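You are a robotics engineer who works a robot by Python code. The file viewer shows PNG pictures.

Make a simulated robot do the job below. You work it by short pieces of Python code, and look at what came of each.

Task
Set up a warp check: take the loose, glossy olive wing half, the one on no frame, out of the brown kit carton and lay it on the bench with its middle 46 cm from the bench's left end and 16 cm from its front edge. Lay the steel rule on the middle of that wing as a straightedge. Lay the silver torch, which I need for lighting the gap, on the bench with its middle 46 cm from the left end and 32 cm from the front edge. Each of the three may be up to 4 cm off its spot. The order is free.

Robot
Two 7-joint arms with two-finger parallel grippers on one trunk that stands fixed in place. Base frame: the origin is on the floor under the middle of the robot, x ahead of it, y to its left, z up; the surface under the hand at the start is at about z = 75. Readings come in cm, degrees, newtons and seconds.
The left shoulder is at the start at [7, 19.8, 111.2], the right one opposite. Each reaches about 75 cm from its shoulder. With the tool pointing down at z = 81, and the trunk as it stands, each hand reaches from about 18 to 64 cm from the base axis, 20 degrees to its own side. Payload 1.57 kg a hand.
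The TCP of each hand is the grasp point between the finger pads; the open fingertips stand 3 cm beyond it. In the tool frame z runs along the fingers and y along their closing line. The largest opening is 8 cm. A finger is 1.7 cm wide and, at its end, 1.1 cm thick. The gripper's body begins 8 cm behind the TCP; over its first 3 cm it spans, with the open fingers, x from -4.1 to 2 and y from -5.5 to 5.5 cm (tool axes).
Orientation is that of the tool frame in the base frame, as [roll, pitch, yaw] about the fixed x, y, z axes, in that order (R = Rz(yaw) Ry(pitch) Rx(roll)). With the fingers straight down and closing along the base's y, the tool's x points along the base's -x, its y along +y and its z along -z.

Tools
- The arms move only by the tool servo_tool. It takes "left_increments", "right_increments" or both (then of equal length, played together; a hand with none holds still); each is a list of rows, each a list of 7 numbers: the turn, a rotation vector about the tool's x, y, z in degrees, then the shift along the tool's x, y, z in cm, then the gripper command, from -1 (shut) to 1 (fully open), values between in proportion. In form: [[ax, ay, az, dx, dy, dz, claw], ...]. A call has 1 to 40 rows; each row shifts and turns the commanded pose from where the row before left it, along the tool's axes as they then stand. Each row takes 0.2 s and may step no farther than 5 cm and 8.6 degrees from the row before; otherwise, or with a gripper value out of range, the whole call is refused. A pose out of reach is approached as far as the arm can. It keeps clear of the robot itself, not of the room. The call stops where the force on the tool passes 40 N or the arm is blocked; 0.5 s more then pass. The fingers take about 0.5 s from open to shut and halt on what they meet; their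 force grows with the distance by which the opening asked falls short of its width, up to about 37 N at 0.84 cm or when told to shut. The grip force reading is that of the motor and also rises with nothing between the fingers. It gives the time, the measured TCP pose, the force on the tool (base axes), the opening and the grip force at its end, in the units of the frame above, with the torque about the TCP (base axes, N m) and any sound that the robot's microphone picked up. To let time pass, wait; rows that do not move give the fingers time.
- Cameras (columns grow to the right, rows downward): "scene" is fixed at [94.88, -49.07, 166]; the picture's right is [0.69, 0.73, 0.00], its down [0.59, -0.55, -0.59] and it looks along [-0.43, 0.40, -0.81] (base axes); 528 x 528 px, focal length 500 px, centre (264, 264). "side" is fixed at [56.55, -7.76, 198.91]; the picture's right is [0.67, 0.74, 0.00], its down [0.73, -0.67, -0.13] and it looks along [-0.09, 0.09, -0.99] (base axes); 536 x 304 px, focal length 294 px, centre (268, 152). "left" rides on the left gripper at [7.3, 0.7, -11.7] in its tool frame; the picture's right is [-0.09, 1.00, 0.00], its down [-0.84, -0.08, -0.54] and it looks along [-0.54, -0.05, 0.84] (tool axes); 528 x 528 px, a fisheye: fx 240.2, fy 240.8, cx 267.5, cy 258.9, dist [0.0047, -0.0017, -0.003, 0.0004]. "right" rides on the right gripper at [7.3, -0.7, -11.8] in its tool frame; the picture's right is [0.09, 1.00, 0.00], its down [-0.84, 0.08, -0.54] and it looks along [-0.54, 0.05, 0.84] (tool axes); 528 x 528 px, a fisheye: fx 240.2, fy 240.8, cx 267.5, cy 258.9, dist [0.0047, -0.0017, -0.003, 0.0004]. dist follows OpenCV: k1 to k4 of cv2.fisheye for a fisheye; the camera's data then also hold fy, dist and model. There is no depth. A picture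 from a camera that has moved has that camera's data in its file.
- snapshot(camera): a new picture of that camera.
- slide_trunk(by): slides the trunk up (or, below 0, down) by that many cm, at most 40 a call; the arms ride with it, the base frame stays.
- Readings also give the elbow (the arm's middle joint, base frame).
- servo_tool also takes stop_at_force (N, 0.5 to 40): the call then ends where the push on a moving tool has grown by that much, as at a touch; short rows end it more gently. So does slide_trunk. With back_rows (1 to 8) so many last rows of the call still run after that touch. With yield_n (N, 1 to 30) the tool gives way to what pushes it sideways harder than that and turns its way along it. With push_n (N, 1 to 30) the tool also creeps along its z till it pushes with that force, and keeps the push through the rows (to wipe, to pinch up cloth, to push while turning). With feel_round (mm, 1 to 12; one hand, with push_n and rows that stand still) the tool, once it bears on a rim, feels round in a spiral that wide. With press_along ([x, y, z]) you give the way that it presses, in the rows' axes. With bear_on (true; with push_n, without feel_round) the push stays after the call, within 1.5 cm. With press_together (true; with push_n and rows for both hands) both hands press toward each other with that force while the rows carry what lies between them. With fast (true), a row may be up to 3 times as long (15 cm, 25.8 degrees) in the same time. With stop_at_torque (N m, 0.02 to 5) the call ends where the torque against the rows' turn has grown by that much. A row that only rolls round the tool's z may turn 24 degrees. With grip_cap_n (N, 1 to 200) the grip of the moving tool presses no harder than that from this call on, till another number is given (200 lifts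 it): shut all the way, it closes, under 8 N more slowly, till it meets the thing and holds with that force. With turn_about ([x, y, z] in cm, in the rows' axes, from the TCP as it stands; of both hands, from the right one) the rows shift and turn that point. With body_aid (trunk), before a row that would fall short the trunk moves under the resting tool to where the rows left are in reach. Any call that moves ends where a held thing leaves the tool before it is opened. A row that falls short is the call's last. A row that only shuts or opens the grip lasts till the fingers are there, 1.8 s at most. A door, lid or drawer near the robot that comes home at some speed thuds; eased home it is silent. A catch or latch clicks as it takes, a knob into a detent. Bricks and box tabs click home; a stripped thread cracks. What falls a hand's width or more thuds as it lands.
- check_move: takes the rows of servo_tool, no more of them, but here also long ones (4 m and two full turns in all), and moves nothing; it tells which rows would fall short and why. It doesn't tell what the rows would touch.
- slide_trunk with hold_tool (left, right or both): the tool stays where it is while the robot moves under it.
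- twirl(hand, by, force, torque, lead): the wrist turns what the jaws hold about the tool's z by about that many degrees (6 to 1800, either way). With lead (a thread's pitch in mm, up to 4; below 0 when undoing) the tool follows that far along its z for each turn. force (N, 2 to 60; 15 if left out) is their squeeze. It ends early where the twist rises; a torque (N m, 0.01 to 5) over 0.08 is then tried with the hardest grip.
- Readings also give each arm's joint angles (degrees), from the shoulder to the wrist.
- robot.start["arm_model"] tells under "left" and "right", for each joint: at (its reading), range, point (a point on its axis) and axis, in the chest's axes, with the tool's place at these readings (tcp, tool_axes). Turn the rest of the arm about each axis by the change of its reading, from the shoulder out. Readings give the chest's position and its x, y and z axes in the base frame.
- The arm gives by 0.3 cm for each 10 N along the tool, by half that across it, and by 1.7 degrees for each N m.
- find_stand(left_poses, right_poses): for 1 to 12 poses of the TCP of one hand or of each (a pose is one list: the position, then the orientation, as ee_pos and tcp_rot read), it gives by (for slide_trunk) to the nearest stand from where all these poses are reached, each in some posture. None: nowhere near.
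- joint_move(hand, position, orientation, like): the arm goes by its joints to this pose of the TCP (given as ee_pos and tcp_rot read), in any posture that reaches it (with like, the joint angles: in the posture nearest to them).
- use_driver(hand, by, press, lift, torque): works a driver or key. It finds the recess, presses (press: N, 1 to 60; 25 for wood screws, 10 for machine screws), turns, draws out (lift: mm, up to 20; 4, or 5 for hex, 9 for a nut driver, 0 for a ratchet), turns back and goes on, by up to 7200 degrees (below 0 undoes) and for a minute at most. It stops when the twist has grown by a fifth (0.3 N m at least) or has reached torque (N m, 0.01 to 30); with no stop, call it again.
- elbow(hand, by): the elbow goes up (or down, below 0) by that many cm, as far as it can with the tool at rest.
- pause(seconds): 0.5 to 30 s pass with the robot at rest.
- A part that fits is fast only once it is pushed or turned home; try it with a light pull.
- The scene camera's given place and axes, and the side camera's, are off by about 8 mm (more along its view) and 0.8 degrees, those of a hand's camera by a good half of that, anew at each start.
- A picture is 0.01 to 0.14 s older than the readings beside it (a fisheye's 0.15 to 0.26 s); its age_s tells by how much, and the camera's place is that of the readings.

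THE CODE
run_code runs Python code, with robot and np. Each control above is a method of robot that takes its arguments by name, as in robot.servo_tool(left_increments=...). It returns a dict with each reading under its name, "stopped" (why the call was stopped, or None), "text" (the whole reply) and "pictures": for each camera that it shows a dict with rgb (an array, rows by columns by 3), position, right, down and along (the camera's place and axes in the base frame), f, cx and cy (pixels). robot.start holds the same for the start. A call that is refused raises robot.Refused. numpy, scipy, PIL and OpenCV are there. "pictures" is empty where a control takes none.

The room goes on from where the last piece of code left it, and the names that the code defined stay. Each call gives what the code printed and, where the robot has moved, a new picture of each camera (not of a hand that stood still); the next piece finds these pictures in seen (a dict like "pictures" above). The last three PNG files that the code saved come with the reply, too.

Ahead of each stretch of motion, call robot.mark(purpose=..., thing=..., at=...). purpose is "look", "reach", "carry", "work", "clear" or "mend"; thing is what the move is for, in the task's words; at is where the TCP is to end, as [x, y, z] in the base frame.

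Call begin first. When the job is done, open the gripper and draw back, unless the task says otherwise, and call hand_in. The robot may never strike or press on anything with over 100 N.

Request:
begin()

```text
The code runs in /workdir/runs/start0.
t: 0.0
left_ee_pos: [44.63, 30.58, 103.84]
left_tcp_rot: [-179.9, 0.0, -179.9]
left_contact_force: [-0.1, 0.0, 0.0]
left_torque: [-0.01, 0.04, -0.03]
left_gripper_width: 8.0
left_finger_force: 0.1
left_joint angles: [-26.8, 124.2, 38.9, 104.6, 120.9, -88.9, 33.4]
left_elbow: [15.67, 39.53, 123.87]
right_ee_pos: [42.89, -13.63, 104.62]
right_tcp_rot: [179.9, -0.1, 180.0]
right_contact_force: [-0.2, 0.5, 0.3]
right_torque: [0.01, -0.03, 0.01]
right_gripper_width: 8.0
right_finger_force: 0.0
right_joint angles: [97.0, 42.7, -72.1, 87.9, -85.4, 112.7, -133.0]
right_elbow: [26.88, -34.71, 114.61]
trunk travel left (down, up): [-68.5, 25.5]
chest position: [0.41, 0.09, 111.18]
chest axes: [[1.0, -0.0002, -0.0026], [0.0002, 1.0, -0.0004], [0.0026, 0.0004, 1.0]]
at 0 s; pictures: scene, right, left, side
```

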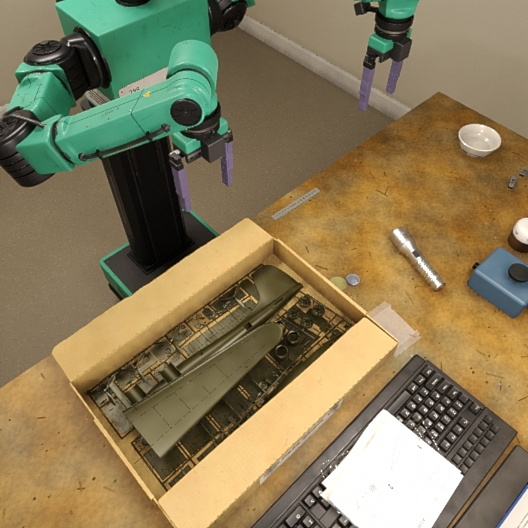

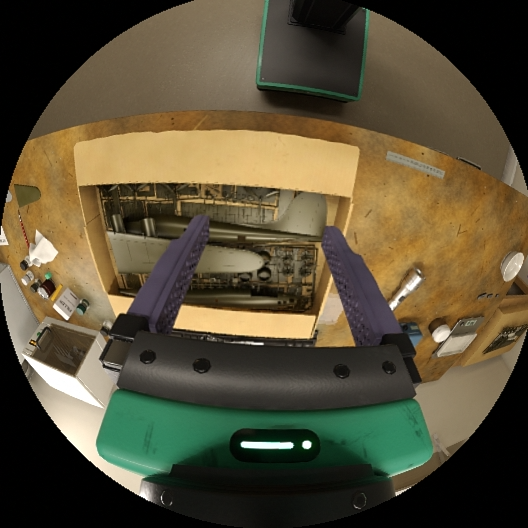

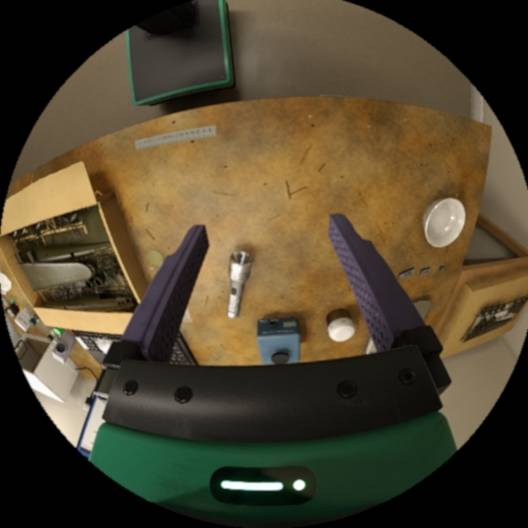

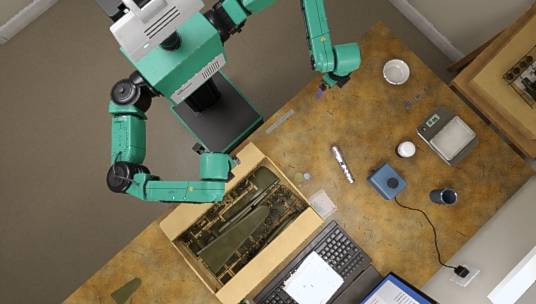

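```python
from PIL import Image
import cv2
P=robot.start['pictures']
for k,v in P.items():
    print(k,{a:(b if a!='rgb' else b.shape) for a,b in v.items()})
print(robot.start['arm_model'])
def crop(p,box,s,name):
    im=Image.fromarray(np.asarray(p['rgb']).astype(np.uint8)).crop(box)
    im=im.resize((int(im.width*s),int(im.height*s)),Image.BICUBIC); im.save(name)
crop(P['scene'],(40,200,420,528),3,'a.png')
crop(P['side'],(0,0,536,304),2.5,'b.png')
crop(P['right'],(60,110,380,350),4,'c.png')
```

```text
scene {'position': array([ 94.88, -49.07, 166.  ]), 'right': array([0.6856, 0.7279, 0.    ]), 'down': array([ 0.588 , -0.5538, -0.5895]), 'along': array([-0.4292,  0.4042, -0.8077]), 'f': 500.0, 'cx': 264.0, 'cy': 264.0, 'age_s': 0.104, 'rgb': (528, 528, 3)}
right {'position': array([ 35.51, -14.29, 116.41]), 'right': array([-9.210e-02,  9.958e-01, -3.000e-04]), 'down': array([0.837 , 0.0775, 0.5417]), 'along': array([ 0.5393,  0.0497, -0.8406]), 'f': 240.2, 'cx': 267.5, 'cy': 258.9, 'fy': 240.8, 'dist': array([ 0.0047, -0.0017, -0.003 ,  0.0004]), 'model': 'fisheye', 'age_s': 0.234, 'rgb': (528, 528, 3)}
left {'position': array([ 37.17,  31.37, 115.62]), 'right': array([ 0.0925,  0.9957, -0.0039]), 'down': array([ 0.8367, -0.0756,  0.5424]), 'along': array([ 0.5398, -0.0534, -0.8401]), 'f': 240.2, 'cx': 267.5, 'cy': 258.9, 'fy': 240.8, 'dist': array([ 0.0047, -0.0017, -0.003 ,  0.0004]), 'model': 'fisheye', 'age_s': 0.183, 'rgb': (528, 528, 3)}
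side {'position': array([ 56.55,  -7.76, 198.91]), 'right': array([0.6731, 0.7395, 0.    ]), 'down': array([ 0.7335, -0.6676, -0.1279]), 'along': array([-0.0946,  0.0861, -0.9918]), 'f': 293.6, 'cx': 268.0, 'cy': 152.0, 'age_s': 0.086, 'rgb': (304, 536, 3)}
{'left': {'at': [-26.8, 124.16, 38.95, 104.61, 120.89, -88.86, 33.39], 'range': [[-66.0, 170.0], [-23.0, 147.0], [-147.0, 147.0], [2.0, 144.0], [-164.0, 164.0], [-115.0, 115.0], [-172.0, 172.0]], 'point': [[6.71, 13.31, 0.05], [6.71, 19.79, 0.06], [8.6, 25.99, 3.82], [15.58, 39.48, 12.93], [24.53, 36.43, 14.22], [43.87, 30.56, 13.96], [43.91, 30.55, 8.46]], 'axis': [[0.0, -1.0, -0.0004], [0.8938, 0.0002, -0.4485], [-0.2518, -0.8273, -0.5022], [0.2732, 0.437, -0.8569], [-0.8349, 0.5503, 0.0145], [-0.5504, -0.8349, -0.0021], [-0.0056, 0.0012, 1.0]], 'slides': [False, False, False, False, False, False, False], 'tcp': [43.99, 30.53, -7.04], 'tool_axes': [[-1.0, 0.0, -0.0056], [0.0, 1.0, -0.0012], [0.0056, -0.0012, -1.0]]}, 'right': {'at': [96.98, 42.69, -72.09, 87.94, -85.38, 112.66, -132.96], 'range': [[-66.0, 170.0], [-23.0, 147.0], [-147.0, 147.0], [2.0, 144.0], [-164.0, 164.0], [-115.0, 115.0], [-172.0, 172.0]], 'point': [[6.71, -13.4, 0.04], [6.71, -19.88, 0.04], [12.17, -24.96, 0.72], [26.6, -34.88, 3.38], [34.3, -30.68, 7.14], [42.27, -13.68, 14.66], [42.3, -13.68, 9.16]], 'axis': [[0.0, -1.0, -0.0004], [0.1241, 0.0004, -0.9923], [0.7293, -0.6781, 0.0909], [-0.325, -0.2264, 0.9182], [0.6278, 0.6745, 0.3885], [-0.7312, 0.6822, -0.0028], [0.0045, 0.0007, -1.0]], 'slides': [False, False, False, False, False, False, False], 'tcp': [42.37, -13.67, -6.34], 'tool_axes': [[-1.0, 0.0009, -0.0045], [0.0009, 1.0, 0.0007], [0.0045, 0.0007, -1.0]]}}
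at 0 s; pictures: a.png, b.png, c.png
```

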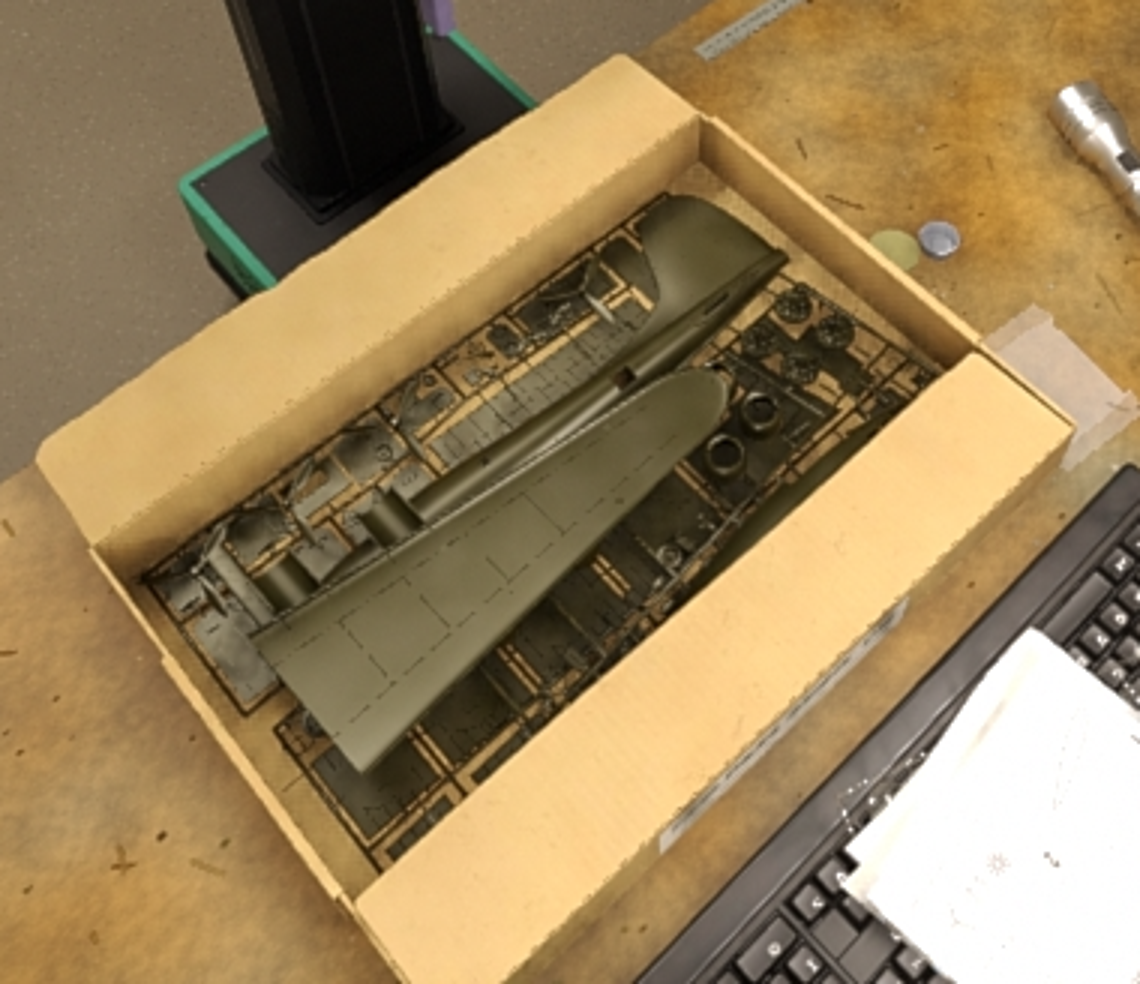

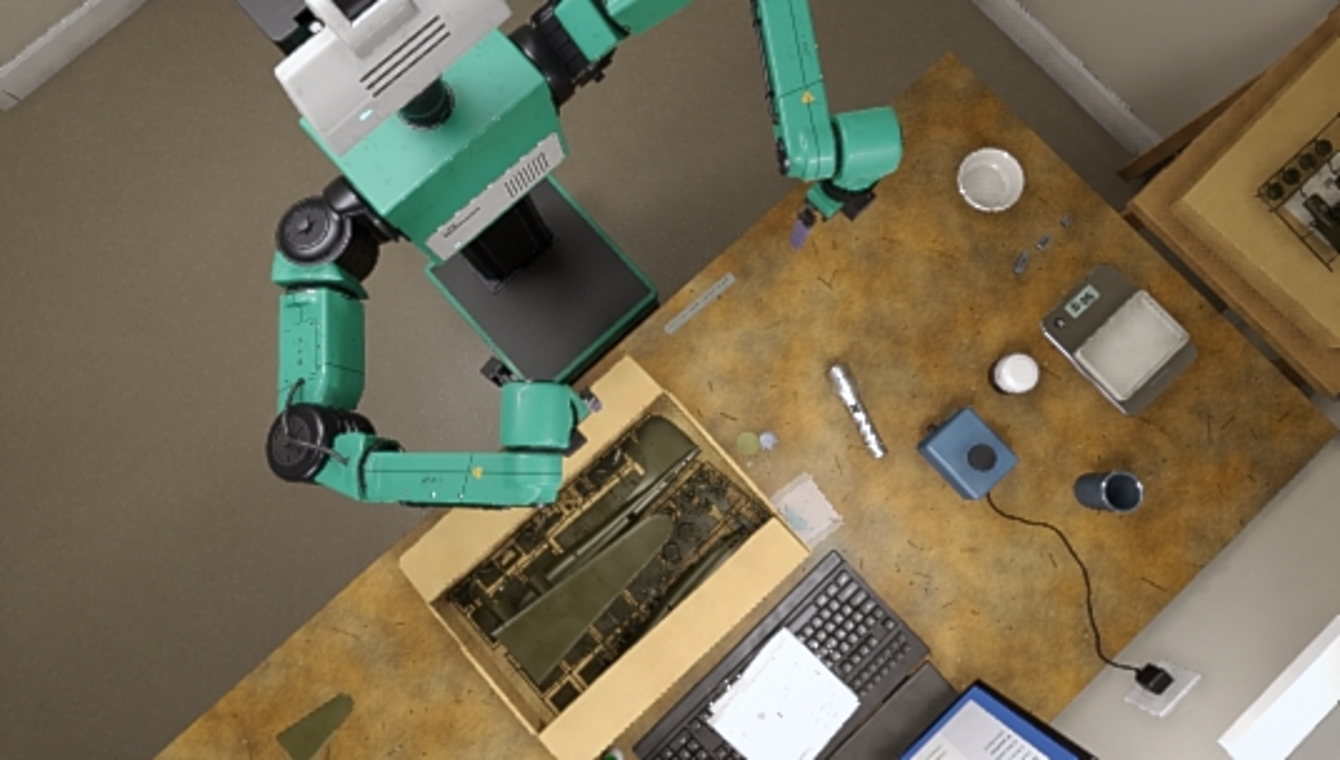

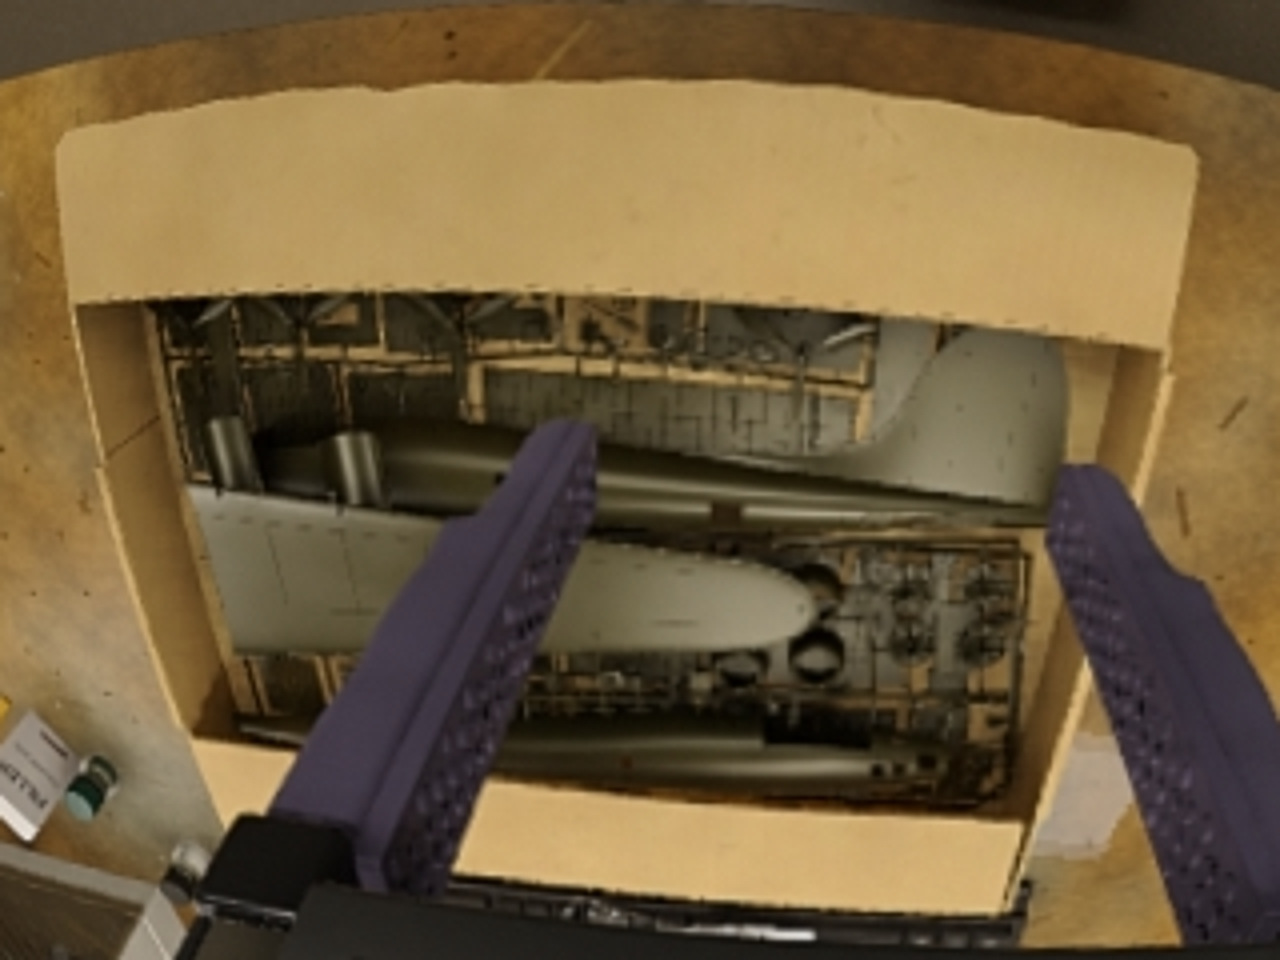

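```python
from PIL import ImageDraw
from scipy.spatial.transform import Rotation as Rot
def axes(p):
    return np.array([p['right'],p['down'],p['along']],float)
def proj(p,X):
    X=np.asarray(X,float); c=(X-p['position'])@axes(p).T
    if p.get('model')=='fisheye':
        r=np.hypot(c[...,0],c[...,1]); th=np.arctan2(r,c[...,2]); k=p['dist']
        td=th*(1+k[0]*th**2+k[1]*th**4+k[2]*th**6+k[3]*th**8)
        s=td/np.maximum(r,1e-9)
        return np.stack([p['cx']+p['f']*c[...,0]*s,p['cy']+p['fy']*c[...,1]*s],-1)
    return np.stack([p['cx']+p['f']*c[...,0]/c[...,2],p['cy']+p['f']*c[...,1]/c[...,2]],-1)
def ray(p,uv):
    u,v=uv
    if p.get('model')=='fisheye':
        a=(u-p['cx'])/p['f']; b=(v-p['cy'])/p['fy']; td=np.hypot(a,b); th=td;k=p['dist']
        for i in range(20): th=td/(1+k[0]*th**2+k[1]*th**4+k[2]*th**6+k[3]*th**8)
        d=np.array([a/td*np.sin(th),b/td*np.sin(th),np.cos(th)])
    else:
        d=np.array([(u-p['cx'])/p['f'],(v-p['cy'])/p['f'],1.])
    d=d@axes(p); return d/np.linalg.norm(d)
def onz(p,uv,z):
    d=ray(p,uv); return p['position']+d*(z-p['position'][2])/d[2]
def tri(obs):
    A=np.zeros((3,3));b=np.zeros(3)
    for p,uv in obs:
        d=ray(p,uv);M=np.eye(3)-np.outer(d,d);A+=M;b+=M@p['position']
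    X=np.linalg.solve(A,b)
    return X.round(2),[round(float(np.linalg.norm(np.cross(X-p['position'],ray(p,uv)))),2) for p,uv in obs]
def ortho(p,z,xr,yr,s=10,name=None,grid=5):
    # picture: right = -y, up = +x (as robot sees)
    ys=np.arange(yr[1],yr[0],-1/s); xs=np.arange(xr[1],xr[0],-1/s)
    Y,X=np.meshgrid(ys,xs)
    uv=proj(p,np.stack([X,Y,np.full_like(X,z)],-1)).astype(np.float32)
    im=cv2.remap(np.asarray(p['rgb']).astype(np.uint8),uv[...,0],uv[...,1],cv2.INTER_CUBIC)
    im=Image.fromarray(im); d=ImageDraw.Draw(im,'RGBA')
    if grid:
        for x in np.arange(np.ceil(xr[0]/grid)*grid,xr[1],grid):
            r=(xr[1]-x)*s; d.line([(0,r),(im.width,r)],fill=(0,255,255,70)); d.text((2,r),'%g'%x,fill=(255,255,255,255))
        for y in np.arange(np.ceil(yr[0]/grid)*grid,yr[1],grid):
            c=(yr[1]-y)*s; d.line([(c,0),(c,im.height)],fill=(0,255,255,70)); d.text((c+2,2),'%g'%y,fill=(255,255,255,255))
    if name: im.save(name)
    return im
ortho(P['scene'],75,(10,90),(-50,90),9,'a.png')
ortho(P['side'],75,(10,90),(-50,90),9,'b.png')
ortho(P['left'],75,(10,90),(-50,90),9,'c.png')
```

```text
at 0 s; pictures: a.png, b.png, c.png
```

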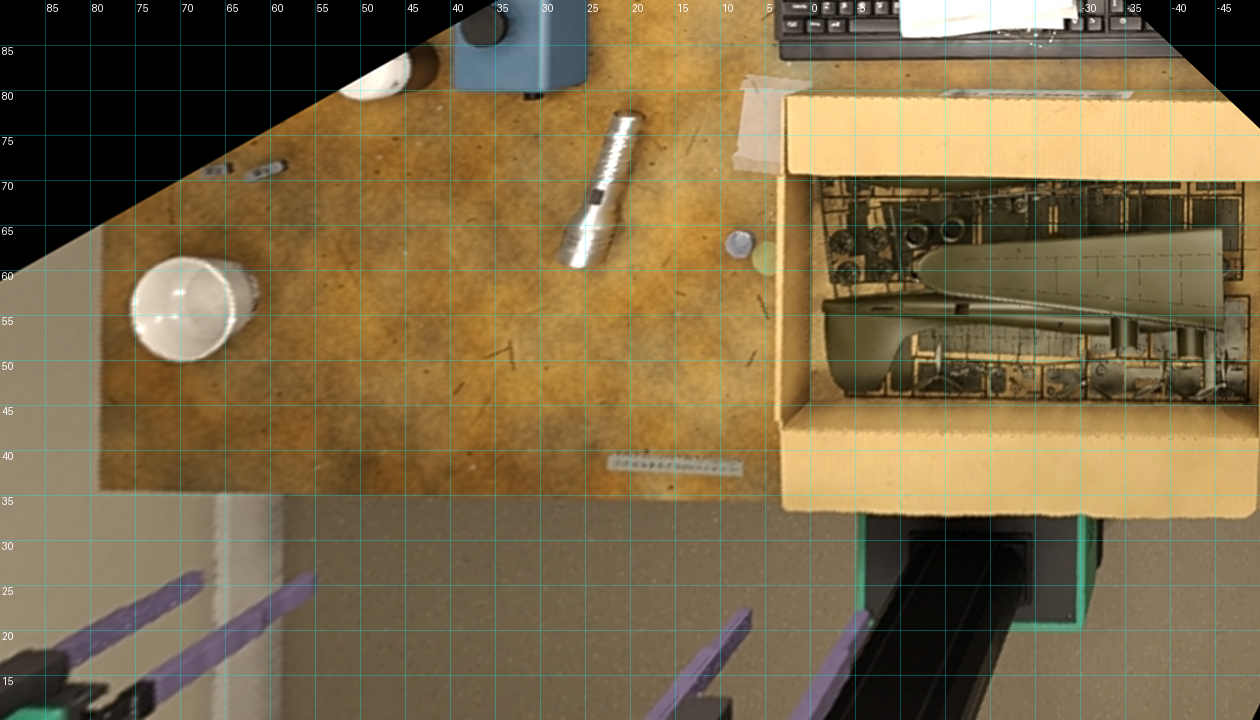

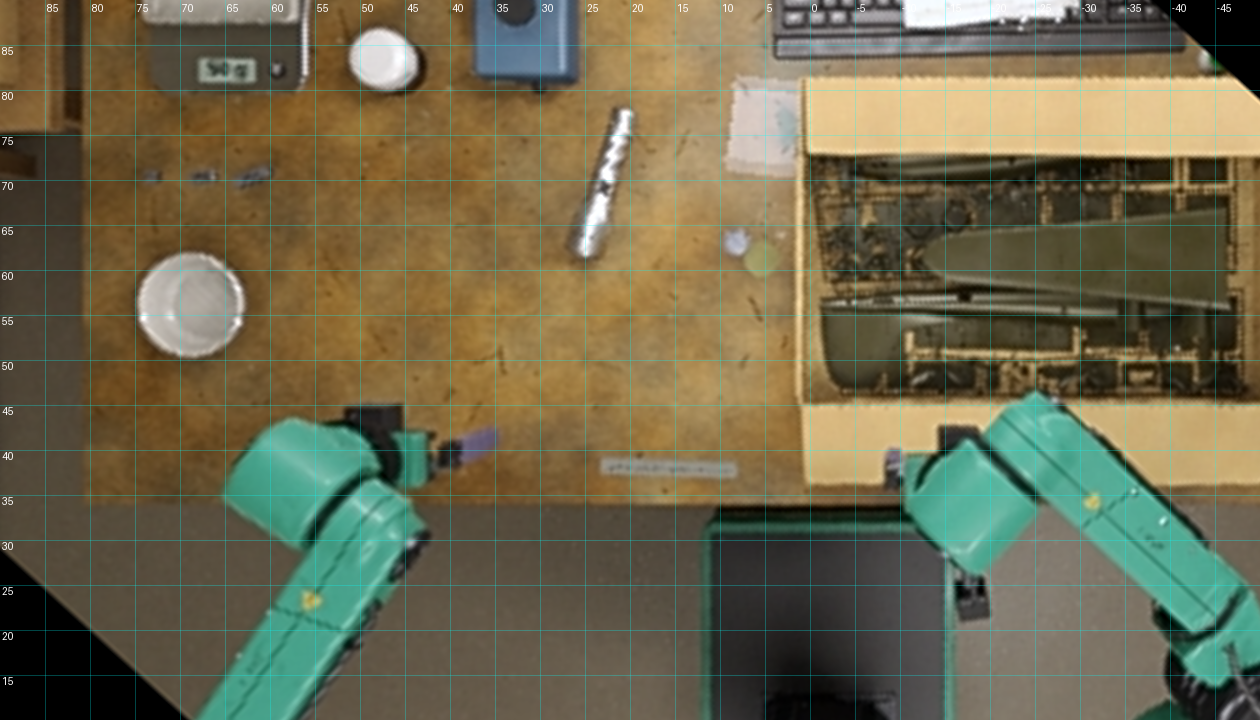

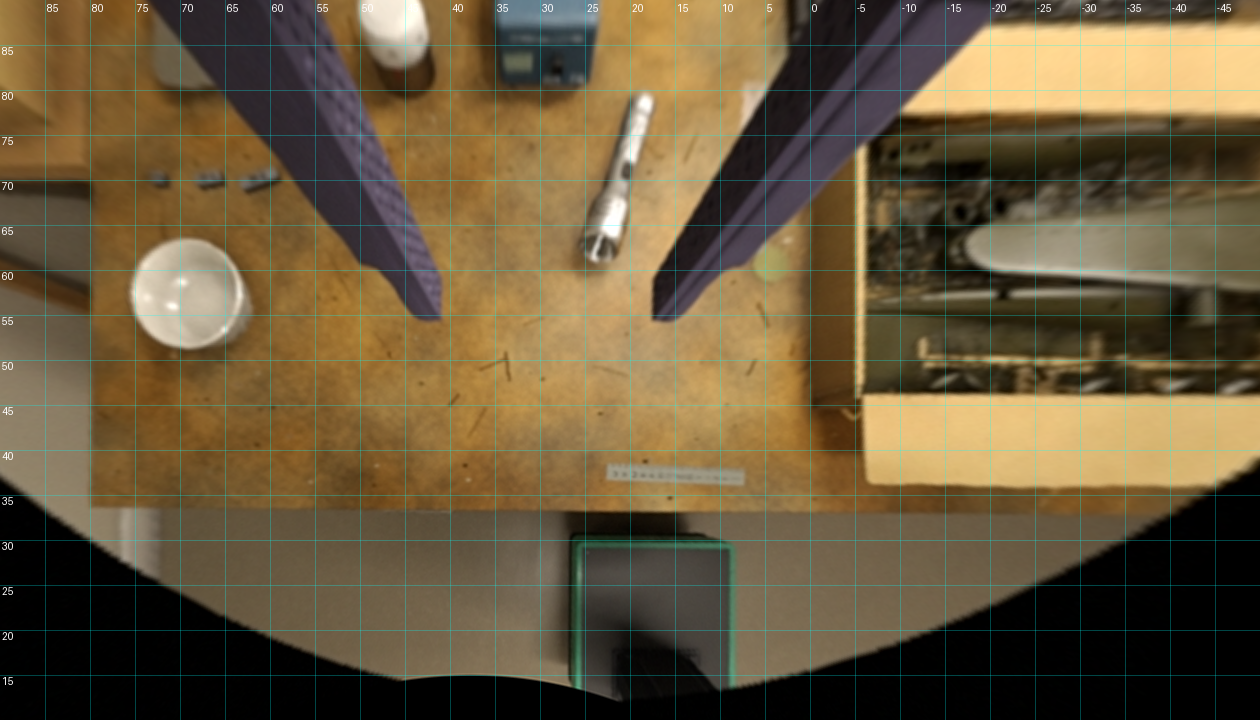

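```python
def stack(ims,name,horiz=False):
    if horiz:
        W=sum(i.width for i in ims);H=max(i.height for i in ims);o=Image.new('RGB',(W,H));x=0
        for i in ims:o.paste(i,(x,0));x+=i.width
    else:
        W=max(i.width for i in ims);H=sum(i.height for i in ims);o=Image.new('RGB',(W,H));y=0
        for i in ims:o.paste(i,(0,y));y+=i.height
    o.save(name)
stack([ortho(P[k],78.5,(48,74),(-52,2),22) for k in ['scene','side']],'a.png')
stack([ortho(P[k],78.5,(48,74),(-52,2),22) for k in ['right','left']],'b.png')
ortho(P['right'],75,(10,90),(-70,70),9,'c.png')
```

```text
at 0 s; pictures: a.png, b.png, c.png
```

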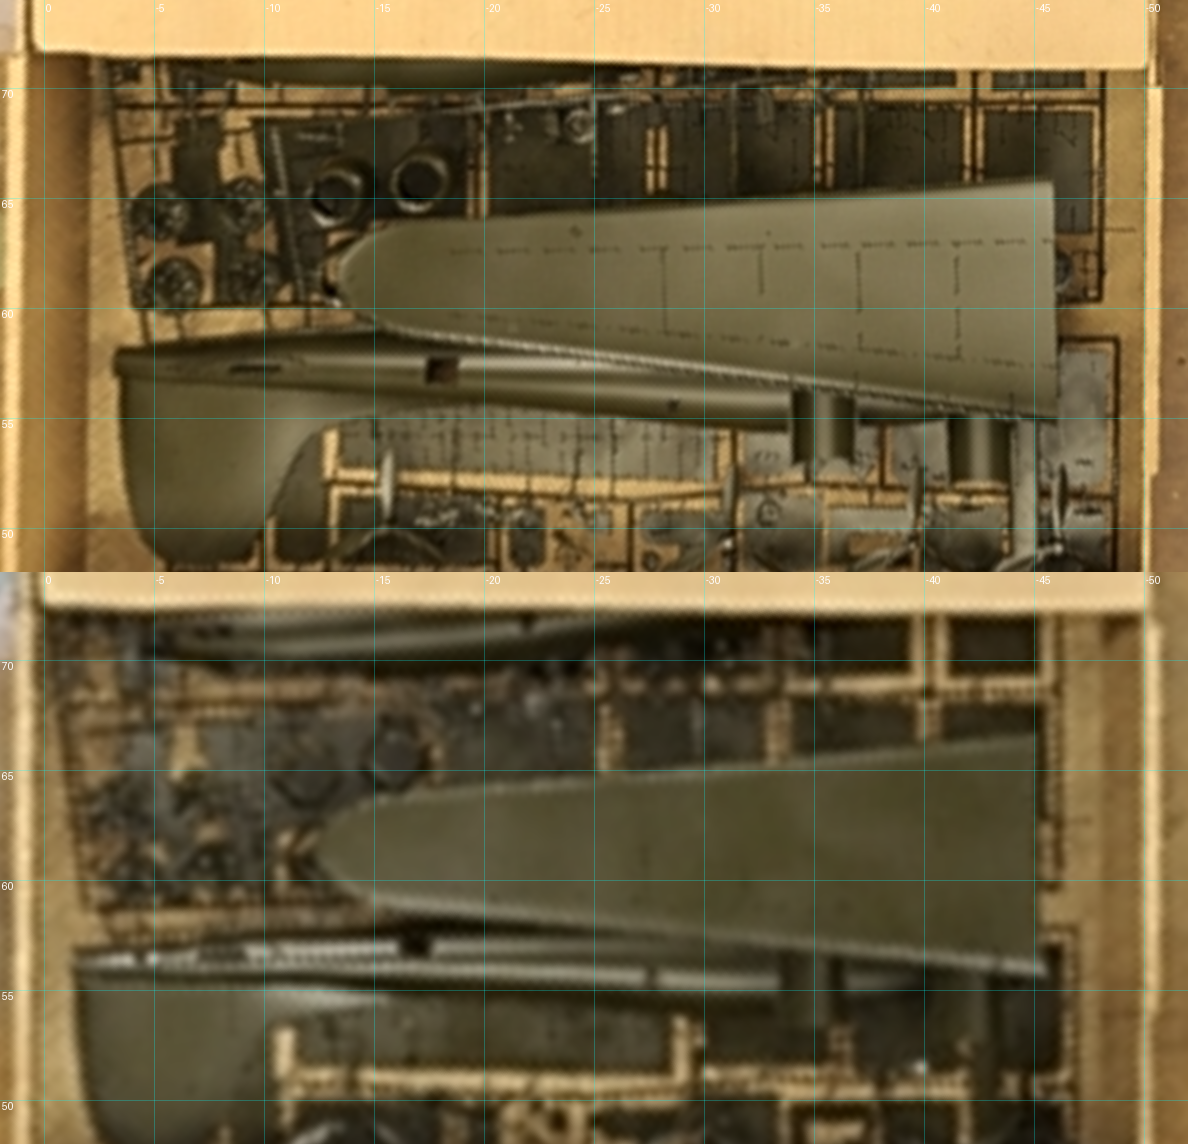

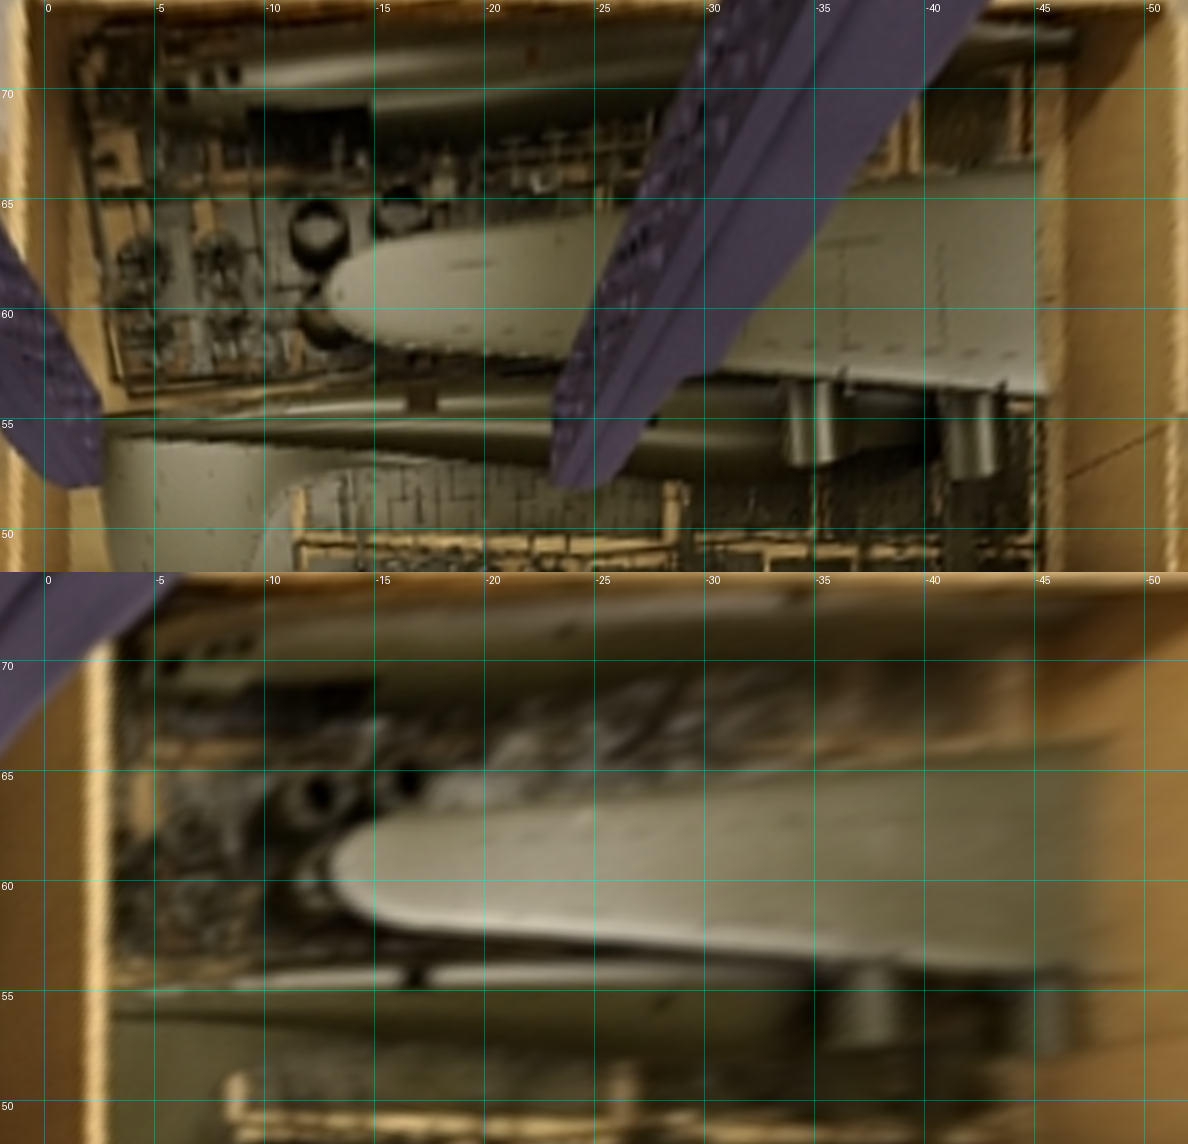

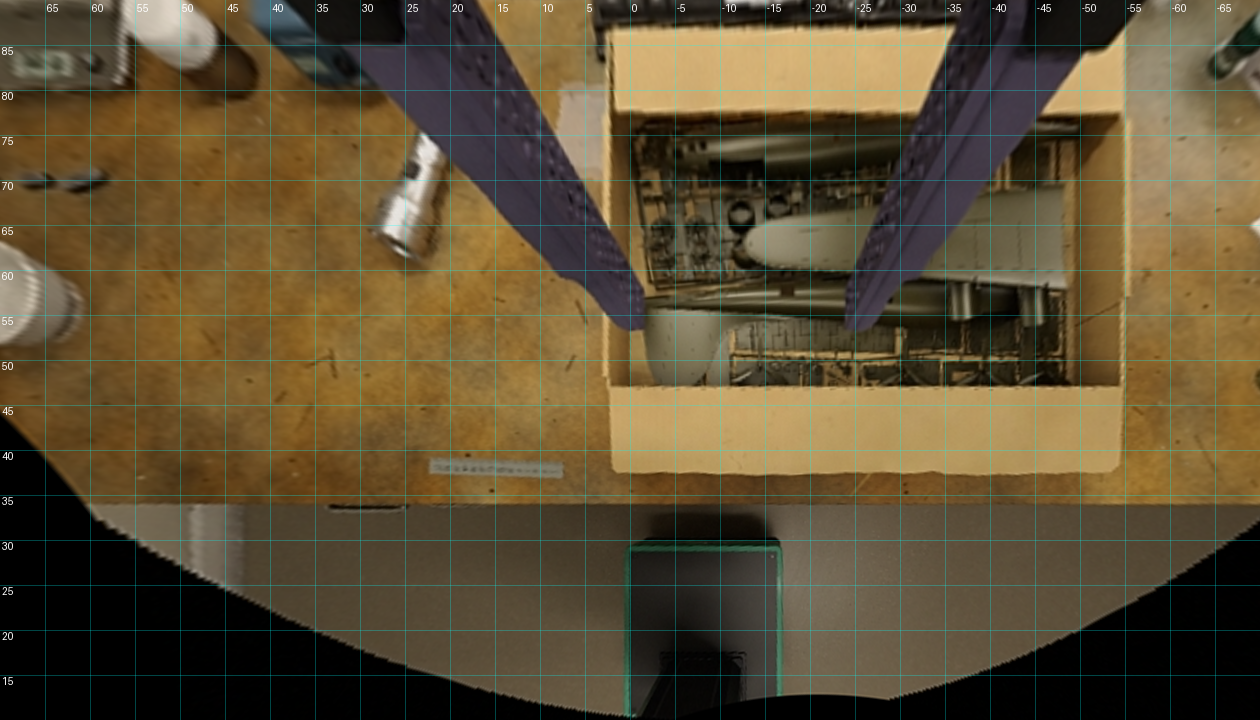

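```python
def zoom(p,box,s,step=10):
    im=Image.fromarray(np.asarray(p['rgb']).astype(np.uint8)).crop(box)
    im=im.resize((int(im.width*s),int(im.height*s)),Image.BICUBIC); d=ImageDraw.Draw(im,'RGBA')
    for u in range((box[0]//step+1)*step,box[2],step):
        c=(u-box[0]+.5)*s; d.line([(c,0),(c,im.height)],fill=(0,255,255,60)); d.text((c+1,1),str(u),fill='white')
    for v in range((box[1]//step+1)*step,box[3],step):
        r=(v-box[1]+.5)*s; d.line([(0,r),(im.width,r)],fill=(0,255,255,60)); d.text((1,r),str(v),fill='white')
    return im
stack([zoom(P['scene'],(160,120,250,220),7),zoom(P['scene'],(340,20,430,120),7)],'a.png',True)
stack([zoom(P['right'],(170,195,370,275),6),zoom(P['left'],(170,195,370,275),6)],'b.png')
stack([zoom(P['scene'],(380,215,460,300),8),zoom(P['left'],(205,240,275,325),8)],'c.png',True)
```

```text
at 0 s; pictures: a.png, b.png, c.png
```

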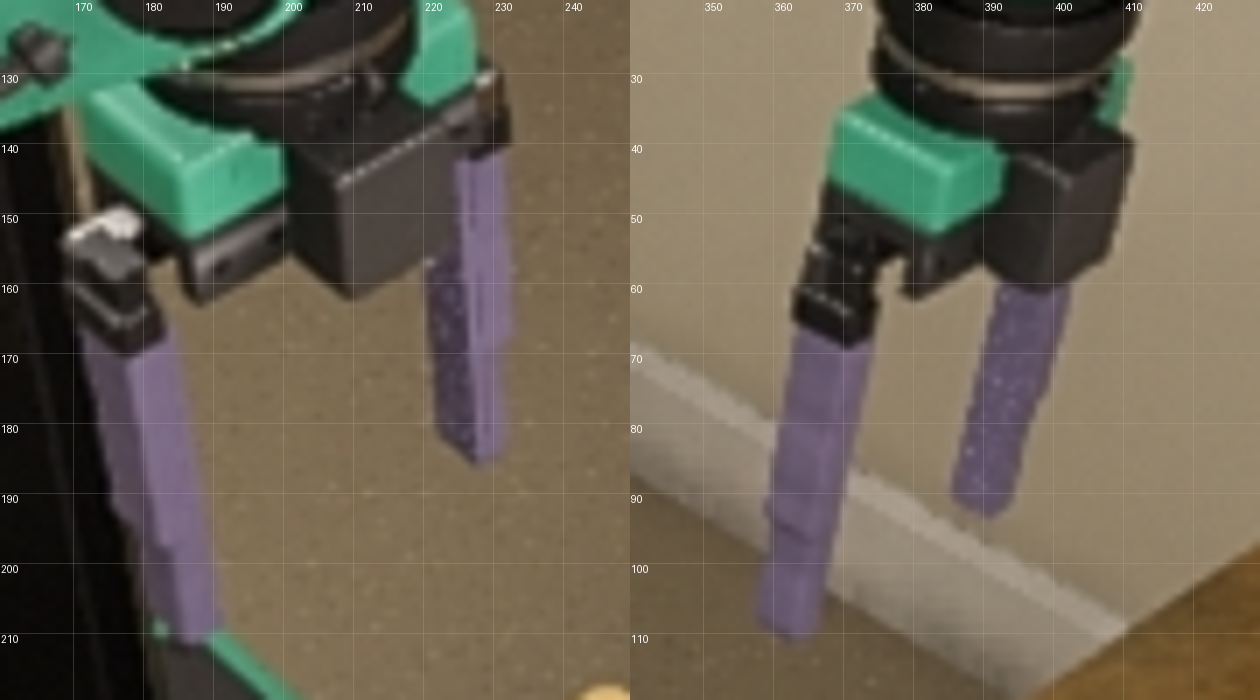

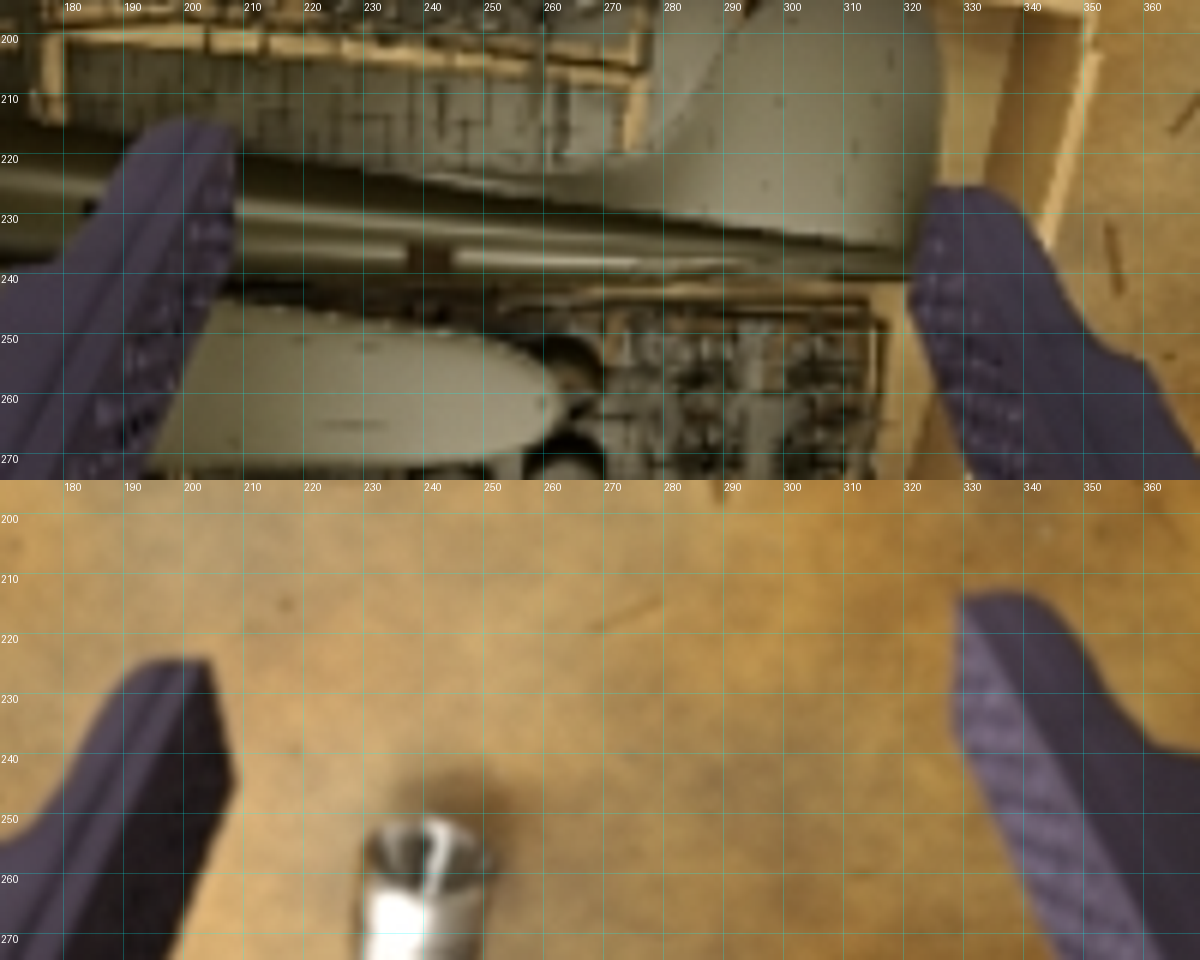

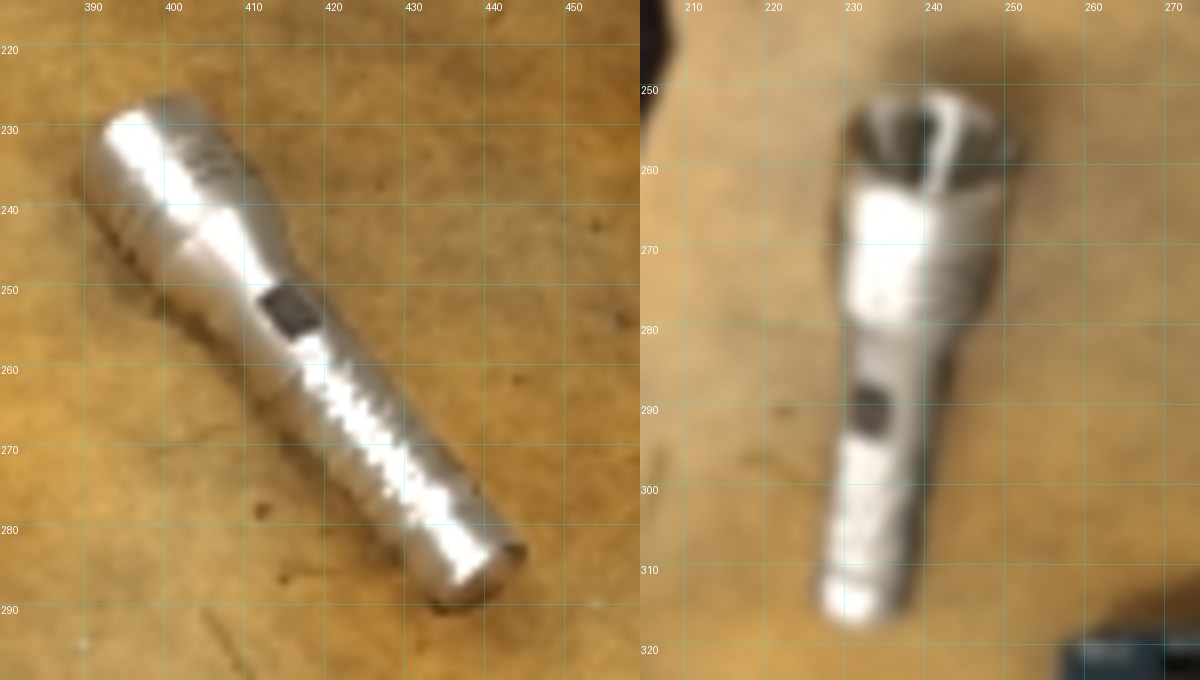

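```python
S0=robot.start
def pose(r,h):
    return np.array(r[h+'_ee_pos'],float),Rot.from_euler('xyz',r[h+'_tcp_rot'],degrees=True).as_matrix()
for h in ['left','right']:
    t,R=pose(S0,h)
    for sy in(-4,4):
        pts=np.array([[.85,sy,3],[-.85,sy,3]])@R.T+t
        print(h,sy,proj(P[h],pts).round(1).tolist(),proj(P['scene'],pts).round(1).tolist())
def gray(p,z,c,half,s=8):
    im=np.asarray(ortho(p,z,(c[0]-half,c[0]+half),(c[1]-half,c[1]+half),s,grid=0)).astype(np.float32)
    g=np.log(im.mean(2)+5); return cv2.GaussianBlur(g,(0,0),2)-cv2.GaussianBlur(g,(0,0),12)
def match(pa,pb,z,c,half=4,sr=2.5,s=8):
    a=gray(pa,z,c,half+sr,s);b=gray(pb,z,c,half+sr,s);n=int(sr*s)
    m=cv2.matchTemplate(b,a[n:-n,n:-n],cv2.TM_CCOEFF_NORMED)
    i,j=np.unravel_index(m.argmax(),m.shape)
    if not(0<i<m.shape[0]-1 and 0<j<m.shape[1]-1): return None,0
    di=.5*(m[i-1,j]-m[i+1,j])/(m[i-1,j]-2*m[i,j]+m[i+1,j]);dj=.5*(m[i,j-1]-m[i,j+1])/(m[i,j-1]-2*m[i,j]+m[i,j+1])
    return np.array([-(i+di-n)/s,-(j+dj-n)/s]),m.max()
OBS=[]
cands=[(x,y) for x in (39,45,51,57) for y in (9,15,22,28,34,40,47,55)]+[(66,35),(66,45),(72,40),(72,52),(42,65),(42,73),(72,13),(45,-62),(55,-62),(40,-60),(50,-58),(60,-58)]
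for c in cands:
    X=np.array([*c,75.]); o={'scene':proj(P['scene'],X)}
    if not (5<o['scene'][0]<520 and 5<o['scene'][1]<520): continue
    line=str(c)
    for k in ['side','left','right']:
        d,q=match(P['scene'],P[k],75,c)
        if q>.65:
            o[k]=proj(P[k],X+[*d,0]); line+=f' {k} {d.round(2)} {q:.2f}'
    print(line)
    if len(o)>1: OBS.append((X,o))
```

```text
left -4 [[208.3, 228.4], [213.2, 249.4]] [[359.3, 104.5], [365.5, 108.2]]
left 4 [[324.5, 218.4], [324.0, 240.3]] [[383.2, 88.9], [389.5, 92.3]]
right -4 [[209.6, 217.3], [210.2, 239.3]] [[187.7, 203.7], [193.8, 209.0]]
right 4 [[326.1, 227.2], [321.3, 248.3]] [[222.5, 181.4], [228.7, 186.3]]
(39, 9) side [-0.    0.81] 0.70 left [-0.99 -0.11] 0.96 right [-0.17  0.05] 0.91
(39, 15) side [-0.25  0.73] 0.92 left [-0.99  0.06] 0.81 right [-0.31 -0.11] 0.92
(39, 22) side [-0.33  0.8 ] 0.94 right [-0.39 -0.18] 0.95
(39, 28) side [-0.44  0.85] 0.79 right [-0.48 -0.27] 0.70
(39, 34) left [-1.29  0.45] 0.80 right [-0.66 -0.29] 0.71
(39, 40) left [-1.37  0.53] 0.93 right [-0.79 -0.35] 0.94
(39, 47) left [-1.45  0.62] 0.93 right [-0.96 -0.47] 0.81
(39, 55) left [-1.54  0.75] 0.91 right [-0.99 -0.49] 0.73
(45, 9) side [-0.24  0.76] 0.90 left [-1.02 -0.02] 0.93 right [-0.41  0.  ] 0.91
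(45, 15) side [-0.35  0.82] 0.96 left [-1.07  0.13] 0.96 right [-0.53 -0.02] 0.98
(45, 22) side [-0.46  0.89] 0.97 left [-1.15  0.29] 0.94 right [-0.62 -0.11] 0.98
(45, 28) side [-0.54  0.94] 0.95 left [-1.23  0.35] 0.95 right [-0.71 -0.17] 0.97
(45, 34) left [-1.29  0.47] 0.92 right [-0.84 -0.24] 0.94
(45, 40) left [-1.35  0.57] 0.96 right [-0.94 -0.26] 0.96
(45, 47) left [-1.46  0.66] 0.96 right [-1.04 -0.34] 0.96
(45, 55) left [-1.48  0.73] 0.96 right [-1.11 -0.46] 0.93
(51, 9) side [-0.25  0.82] 0.91 left [-0.99  0.01] 0.89 right [-0.51  0.1 ] 0.96
(51, 15) side [-0.33  0.89] 0.96 right [-0.62  0.03] 0.97
(51, 22) side [-0.43  0.93] 0.94 left [-1.11  0.32] 0.85 right [-0.74 -0.07] 0.97
(51, 28) side [-0.52  1.01] 0.96 left [-1.19  0.37] 0.95 right [-0.83 -0.12] 0.97
(51, 34) side [-0.6   1.07] 0.96 left [-1.24  0.45] 0.95 right [-0.92 -0.17] 0.96
(51, 40) side [-0.67  1.18] 0.94 left [-1.35  0.55] 0.88 right [-1.   -0.25] 0.97
(51, 47) side [-0.79  1.29] 0.91 left [-1.41  0.67] 0.93 right [-1.12 -0.27] 0.94
(51, 55) side [-0.92  1.39] 0.95 left [-1.46  0.75] 0.96 right [-1.22 -0.39] 0.93
(57, 9) side [-0.18  0.89] 0.92
(57, 15) side [-0.33  0.91] 0.95 right [-0.72  0.08] 0.97
(57, 22) side [ 1.49 -0.63] 0.72
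(57, 28) side [ 1.58 -0.86] 0.65
(57, 34) side [-0.58  1.16] 0.97 left [-1.19  0.52] 0.96 right [-1.01 -0.1 ] 0.97
(57, 40) side [-0.67  1.22] 0.95 right [-1.12 -0.16] 0.95
(57, 47) side [-0.75  1.37] 0.95 right [-1.19 -0.21] 0.93
(57, 55) side [-0.85  1.44] 0.95 left [-1.4   0.75] 0.96 right [-1.33 -0.33] 0.94
(66, 35) side [-0.56  1.26] 0.96 left [-1.22  0.56] 0.96 right [-1.15 -0.02] 0.96
(66, 45) side [-0.67  1.39] 0.95 right [-1.27 -0.13] 0.94
(72, 40) side [-0.56  1.38] 0.94 left [-1.21  0.62] 0.92 right [-1.31 -0.02] 0.92
(72, 52) side [-0.74  1.58] 0.84 right [-1.45 -0.09] 0.80
(42, 65) left [-1.6   0.88] 0.97
(42, 73) side [-1.24  1.7 ] 0.91 left [-1.68  0.98] 0.94
(72, 13) side [-0.28  1.04] 0.92
(45, -62)
(55, -62)
(40, -60)
(50, -58) side [0.66 0.85] 0.92
(60, -58)
at 0 s; pictures: none, as the robot has not moved
```

```python
from scipy.optimize import least_squares
OBS=[(X,o) for X,o in OBS if tuple(X[:2]) not in[(57,22),(57,28)]]
cams=['scene','side','left','right']
def corr(p,d):
    q=dict(p);A=axes(p)
    q['position']=p['position']+d[:3]@A
    A2=Rot.from_rotvec(np.radians(d[3:6])).as_matrix().T@A
    q['right'],q['down'],q['along']=A2
    return q
tl,Rl=pose(S0,'left');tr,Rr=pose(S0,'right')
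F=[('left',tl+Rl@[.85,-4,3],(204,224.3)),('left',tl+Rl@[-.85,-4,3],(208.8,245.5)),('left',tl+Rl@[.85,4,3],(328.7,213.3)),('left',tl+Rl@[-.85,4,3],(327.8,236.5)),
('right',tr+Rr@[.85,-4,3],(207.8,214.8)),('right',tr+Rr@[-.85,-4,3],(208.3,236.5)),('right',tr+Rr@[.85,4,3],(323.8,225)),('right',tr+Rr@[-.85,4,3],(319.8,245.3)),
('scene',tr+Rr@[.85,4,3],(221.5,181.5)),('scene',tr+Rr@[-.85,4,3],(227.5,186.3)),('scene',tl+Rl@[.85,4,3],(384.8,90.8)),('scene',tl+Rl@[-.85,4,3],(391,94))]
def res(v):
    C={k:corr(P[k],v[6*i:6*i+6]) for i,k in enumerate(cams)};z=v[24];r=[]
    for i,k in enumerate(cams):
        s=1 if i<2 else .55
        r+=list(v[6*i:6*i+6]/(s*np.array([.6,.6,1.2,.6,.6,.6])))
    r.append((z-75)/.5)
    for j,(X,o) in enumerate(OBS):
        Y=np.array([*v[25+2*j:27+2*j],z])
        for k,uv in o.items(): r+=list((proj(C[k],Y)-uv)/.3)
    for k,X,uv in F: r+=list((proj(C[k],X)-uv)/.7)
    return np.array(r)
v0=np.r_[np.zeros(24),75,np.concatenate([X[:2] for X,o in OBS])]
sol=least_squares(res,v0,loss='soft_l1');v=sol.x
D={k:v[6*i:6*i+6] for i,k in enumerate(cams)}
for k in cams: print(k,D[k].round(2))
print('z',v[24],'rms',np.sqrt(np.mean(res(v)**2)),res(v)[-24:].round(1))
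C={k:corr(P[k],D[k]) for k in cams}
stack([ortho(C[k],79,(48,74),(-52,2),22) for k in ['scene','side']],'a.png')
stack([ortho(C[k],79,(48,74),(-52,2),22) for k in ['right','left']],'b.png')
stack([ortho(C[k],75,(30,82),(0,85),11) for k in ['scene','left']],'c.png')
```

```text
scene [ 0.23  0.11  1.18  0.19  0.06 -0.68]
side [ 0.05 -0.14  1.04 -0.14 -0.09  0.06]
left [-0.13  0.11  0.95 -0.27  0.5  -0.  ]
right [ 0.1   0.19 -0.1   0.    0.11  0.14]
z 74.8709516704275 rms 0.3737953601566933 [ 0.9 -0.9  1.5  0.8 -1.4 -0.1 -1.1  0.1  0.3  0.1  0.4  0.5 -0.1 -0.8
 -1.1  0.4 -0.4 -0.8 -0.2 -0.5  0.1 -1.4  0.2 -0.9]
at 0 s; pictures: a.png, b.png, c.png
```

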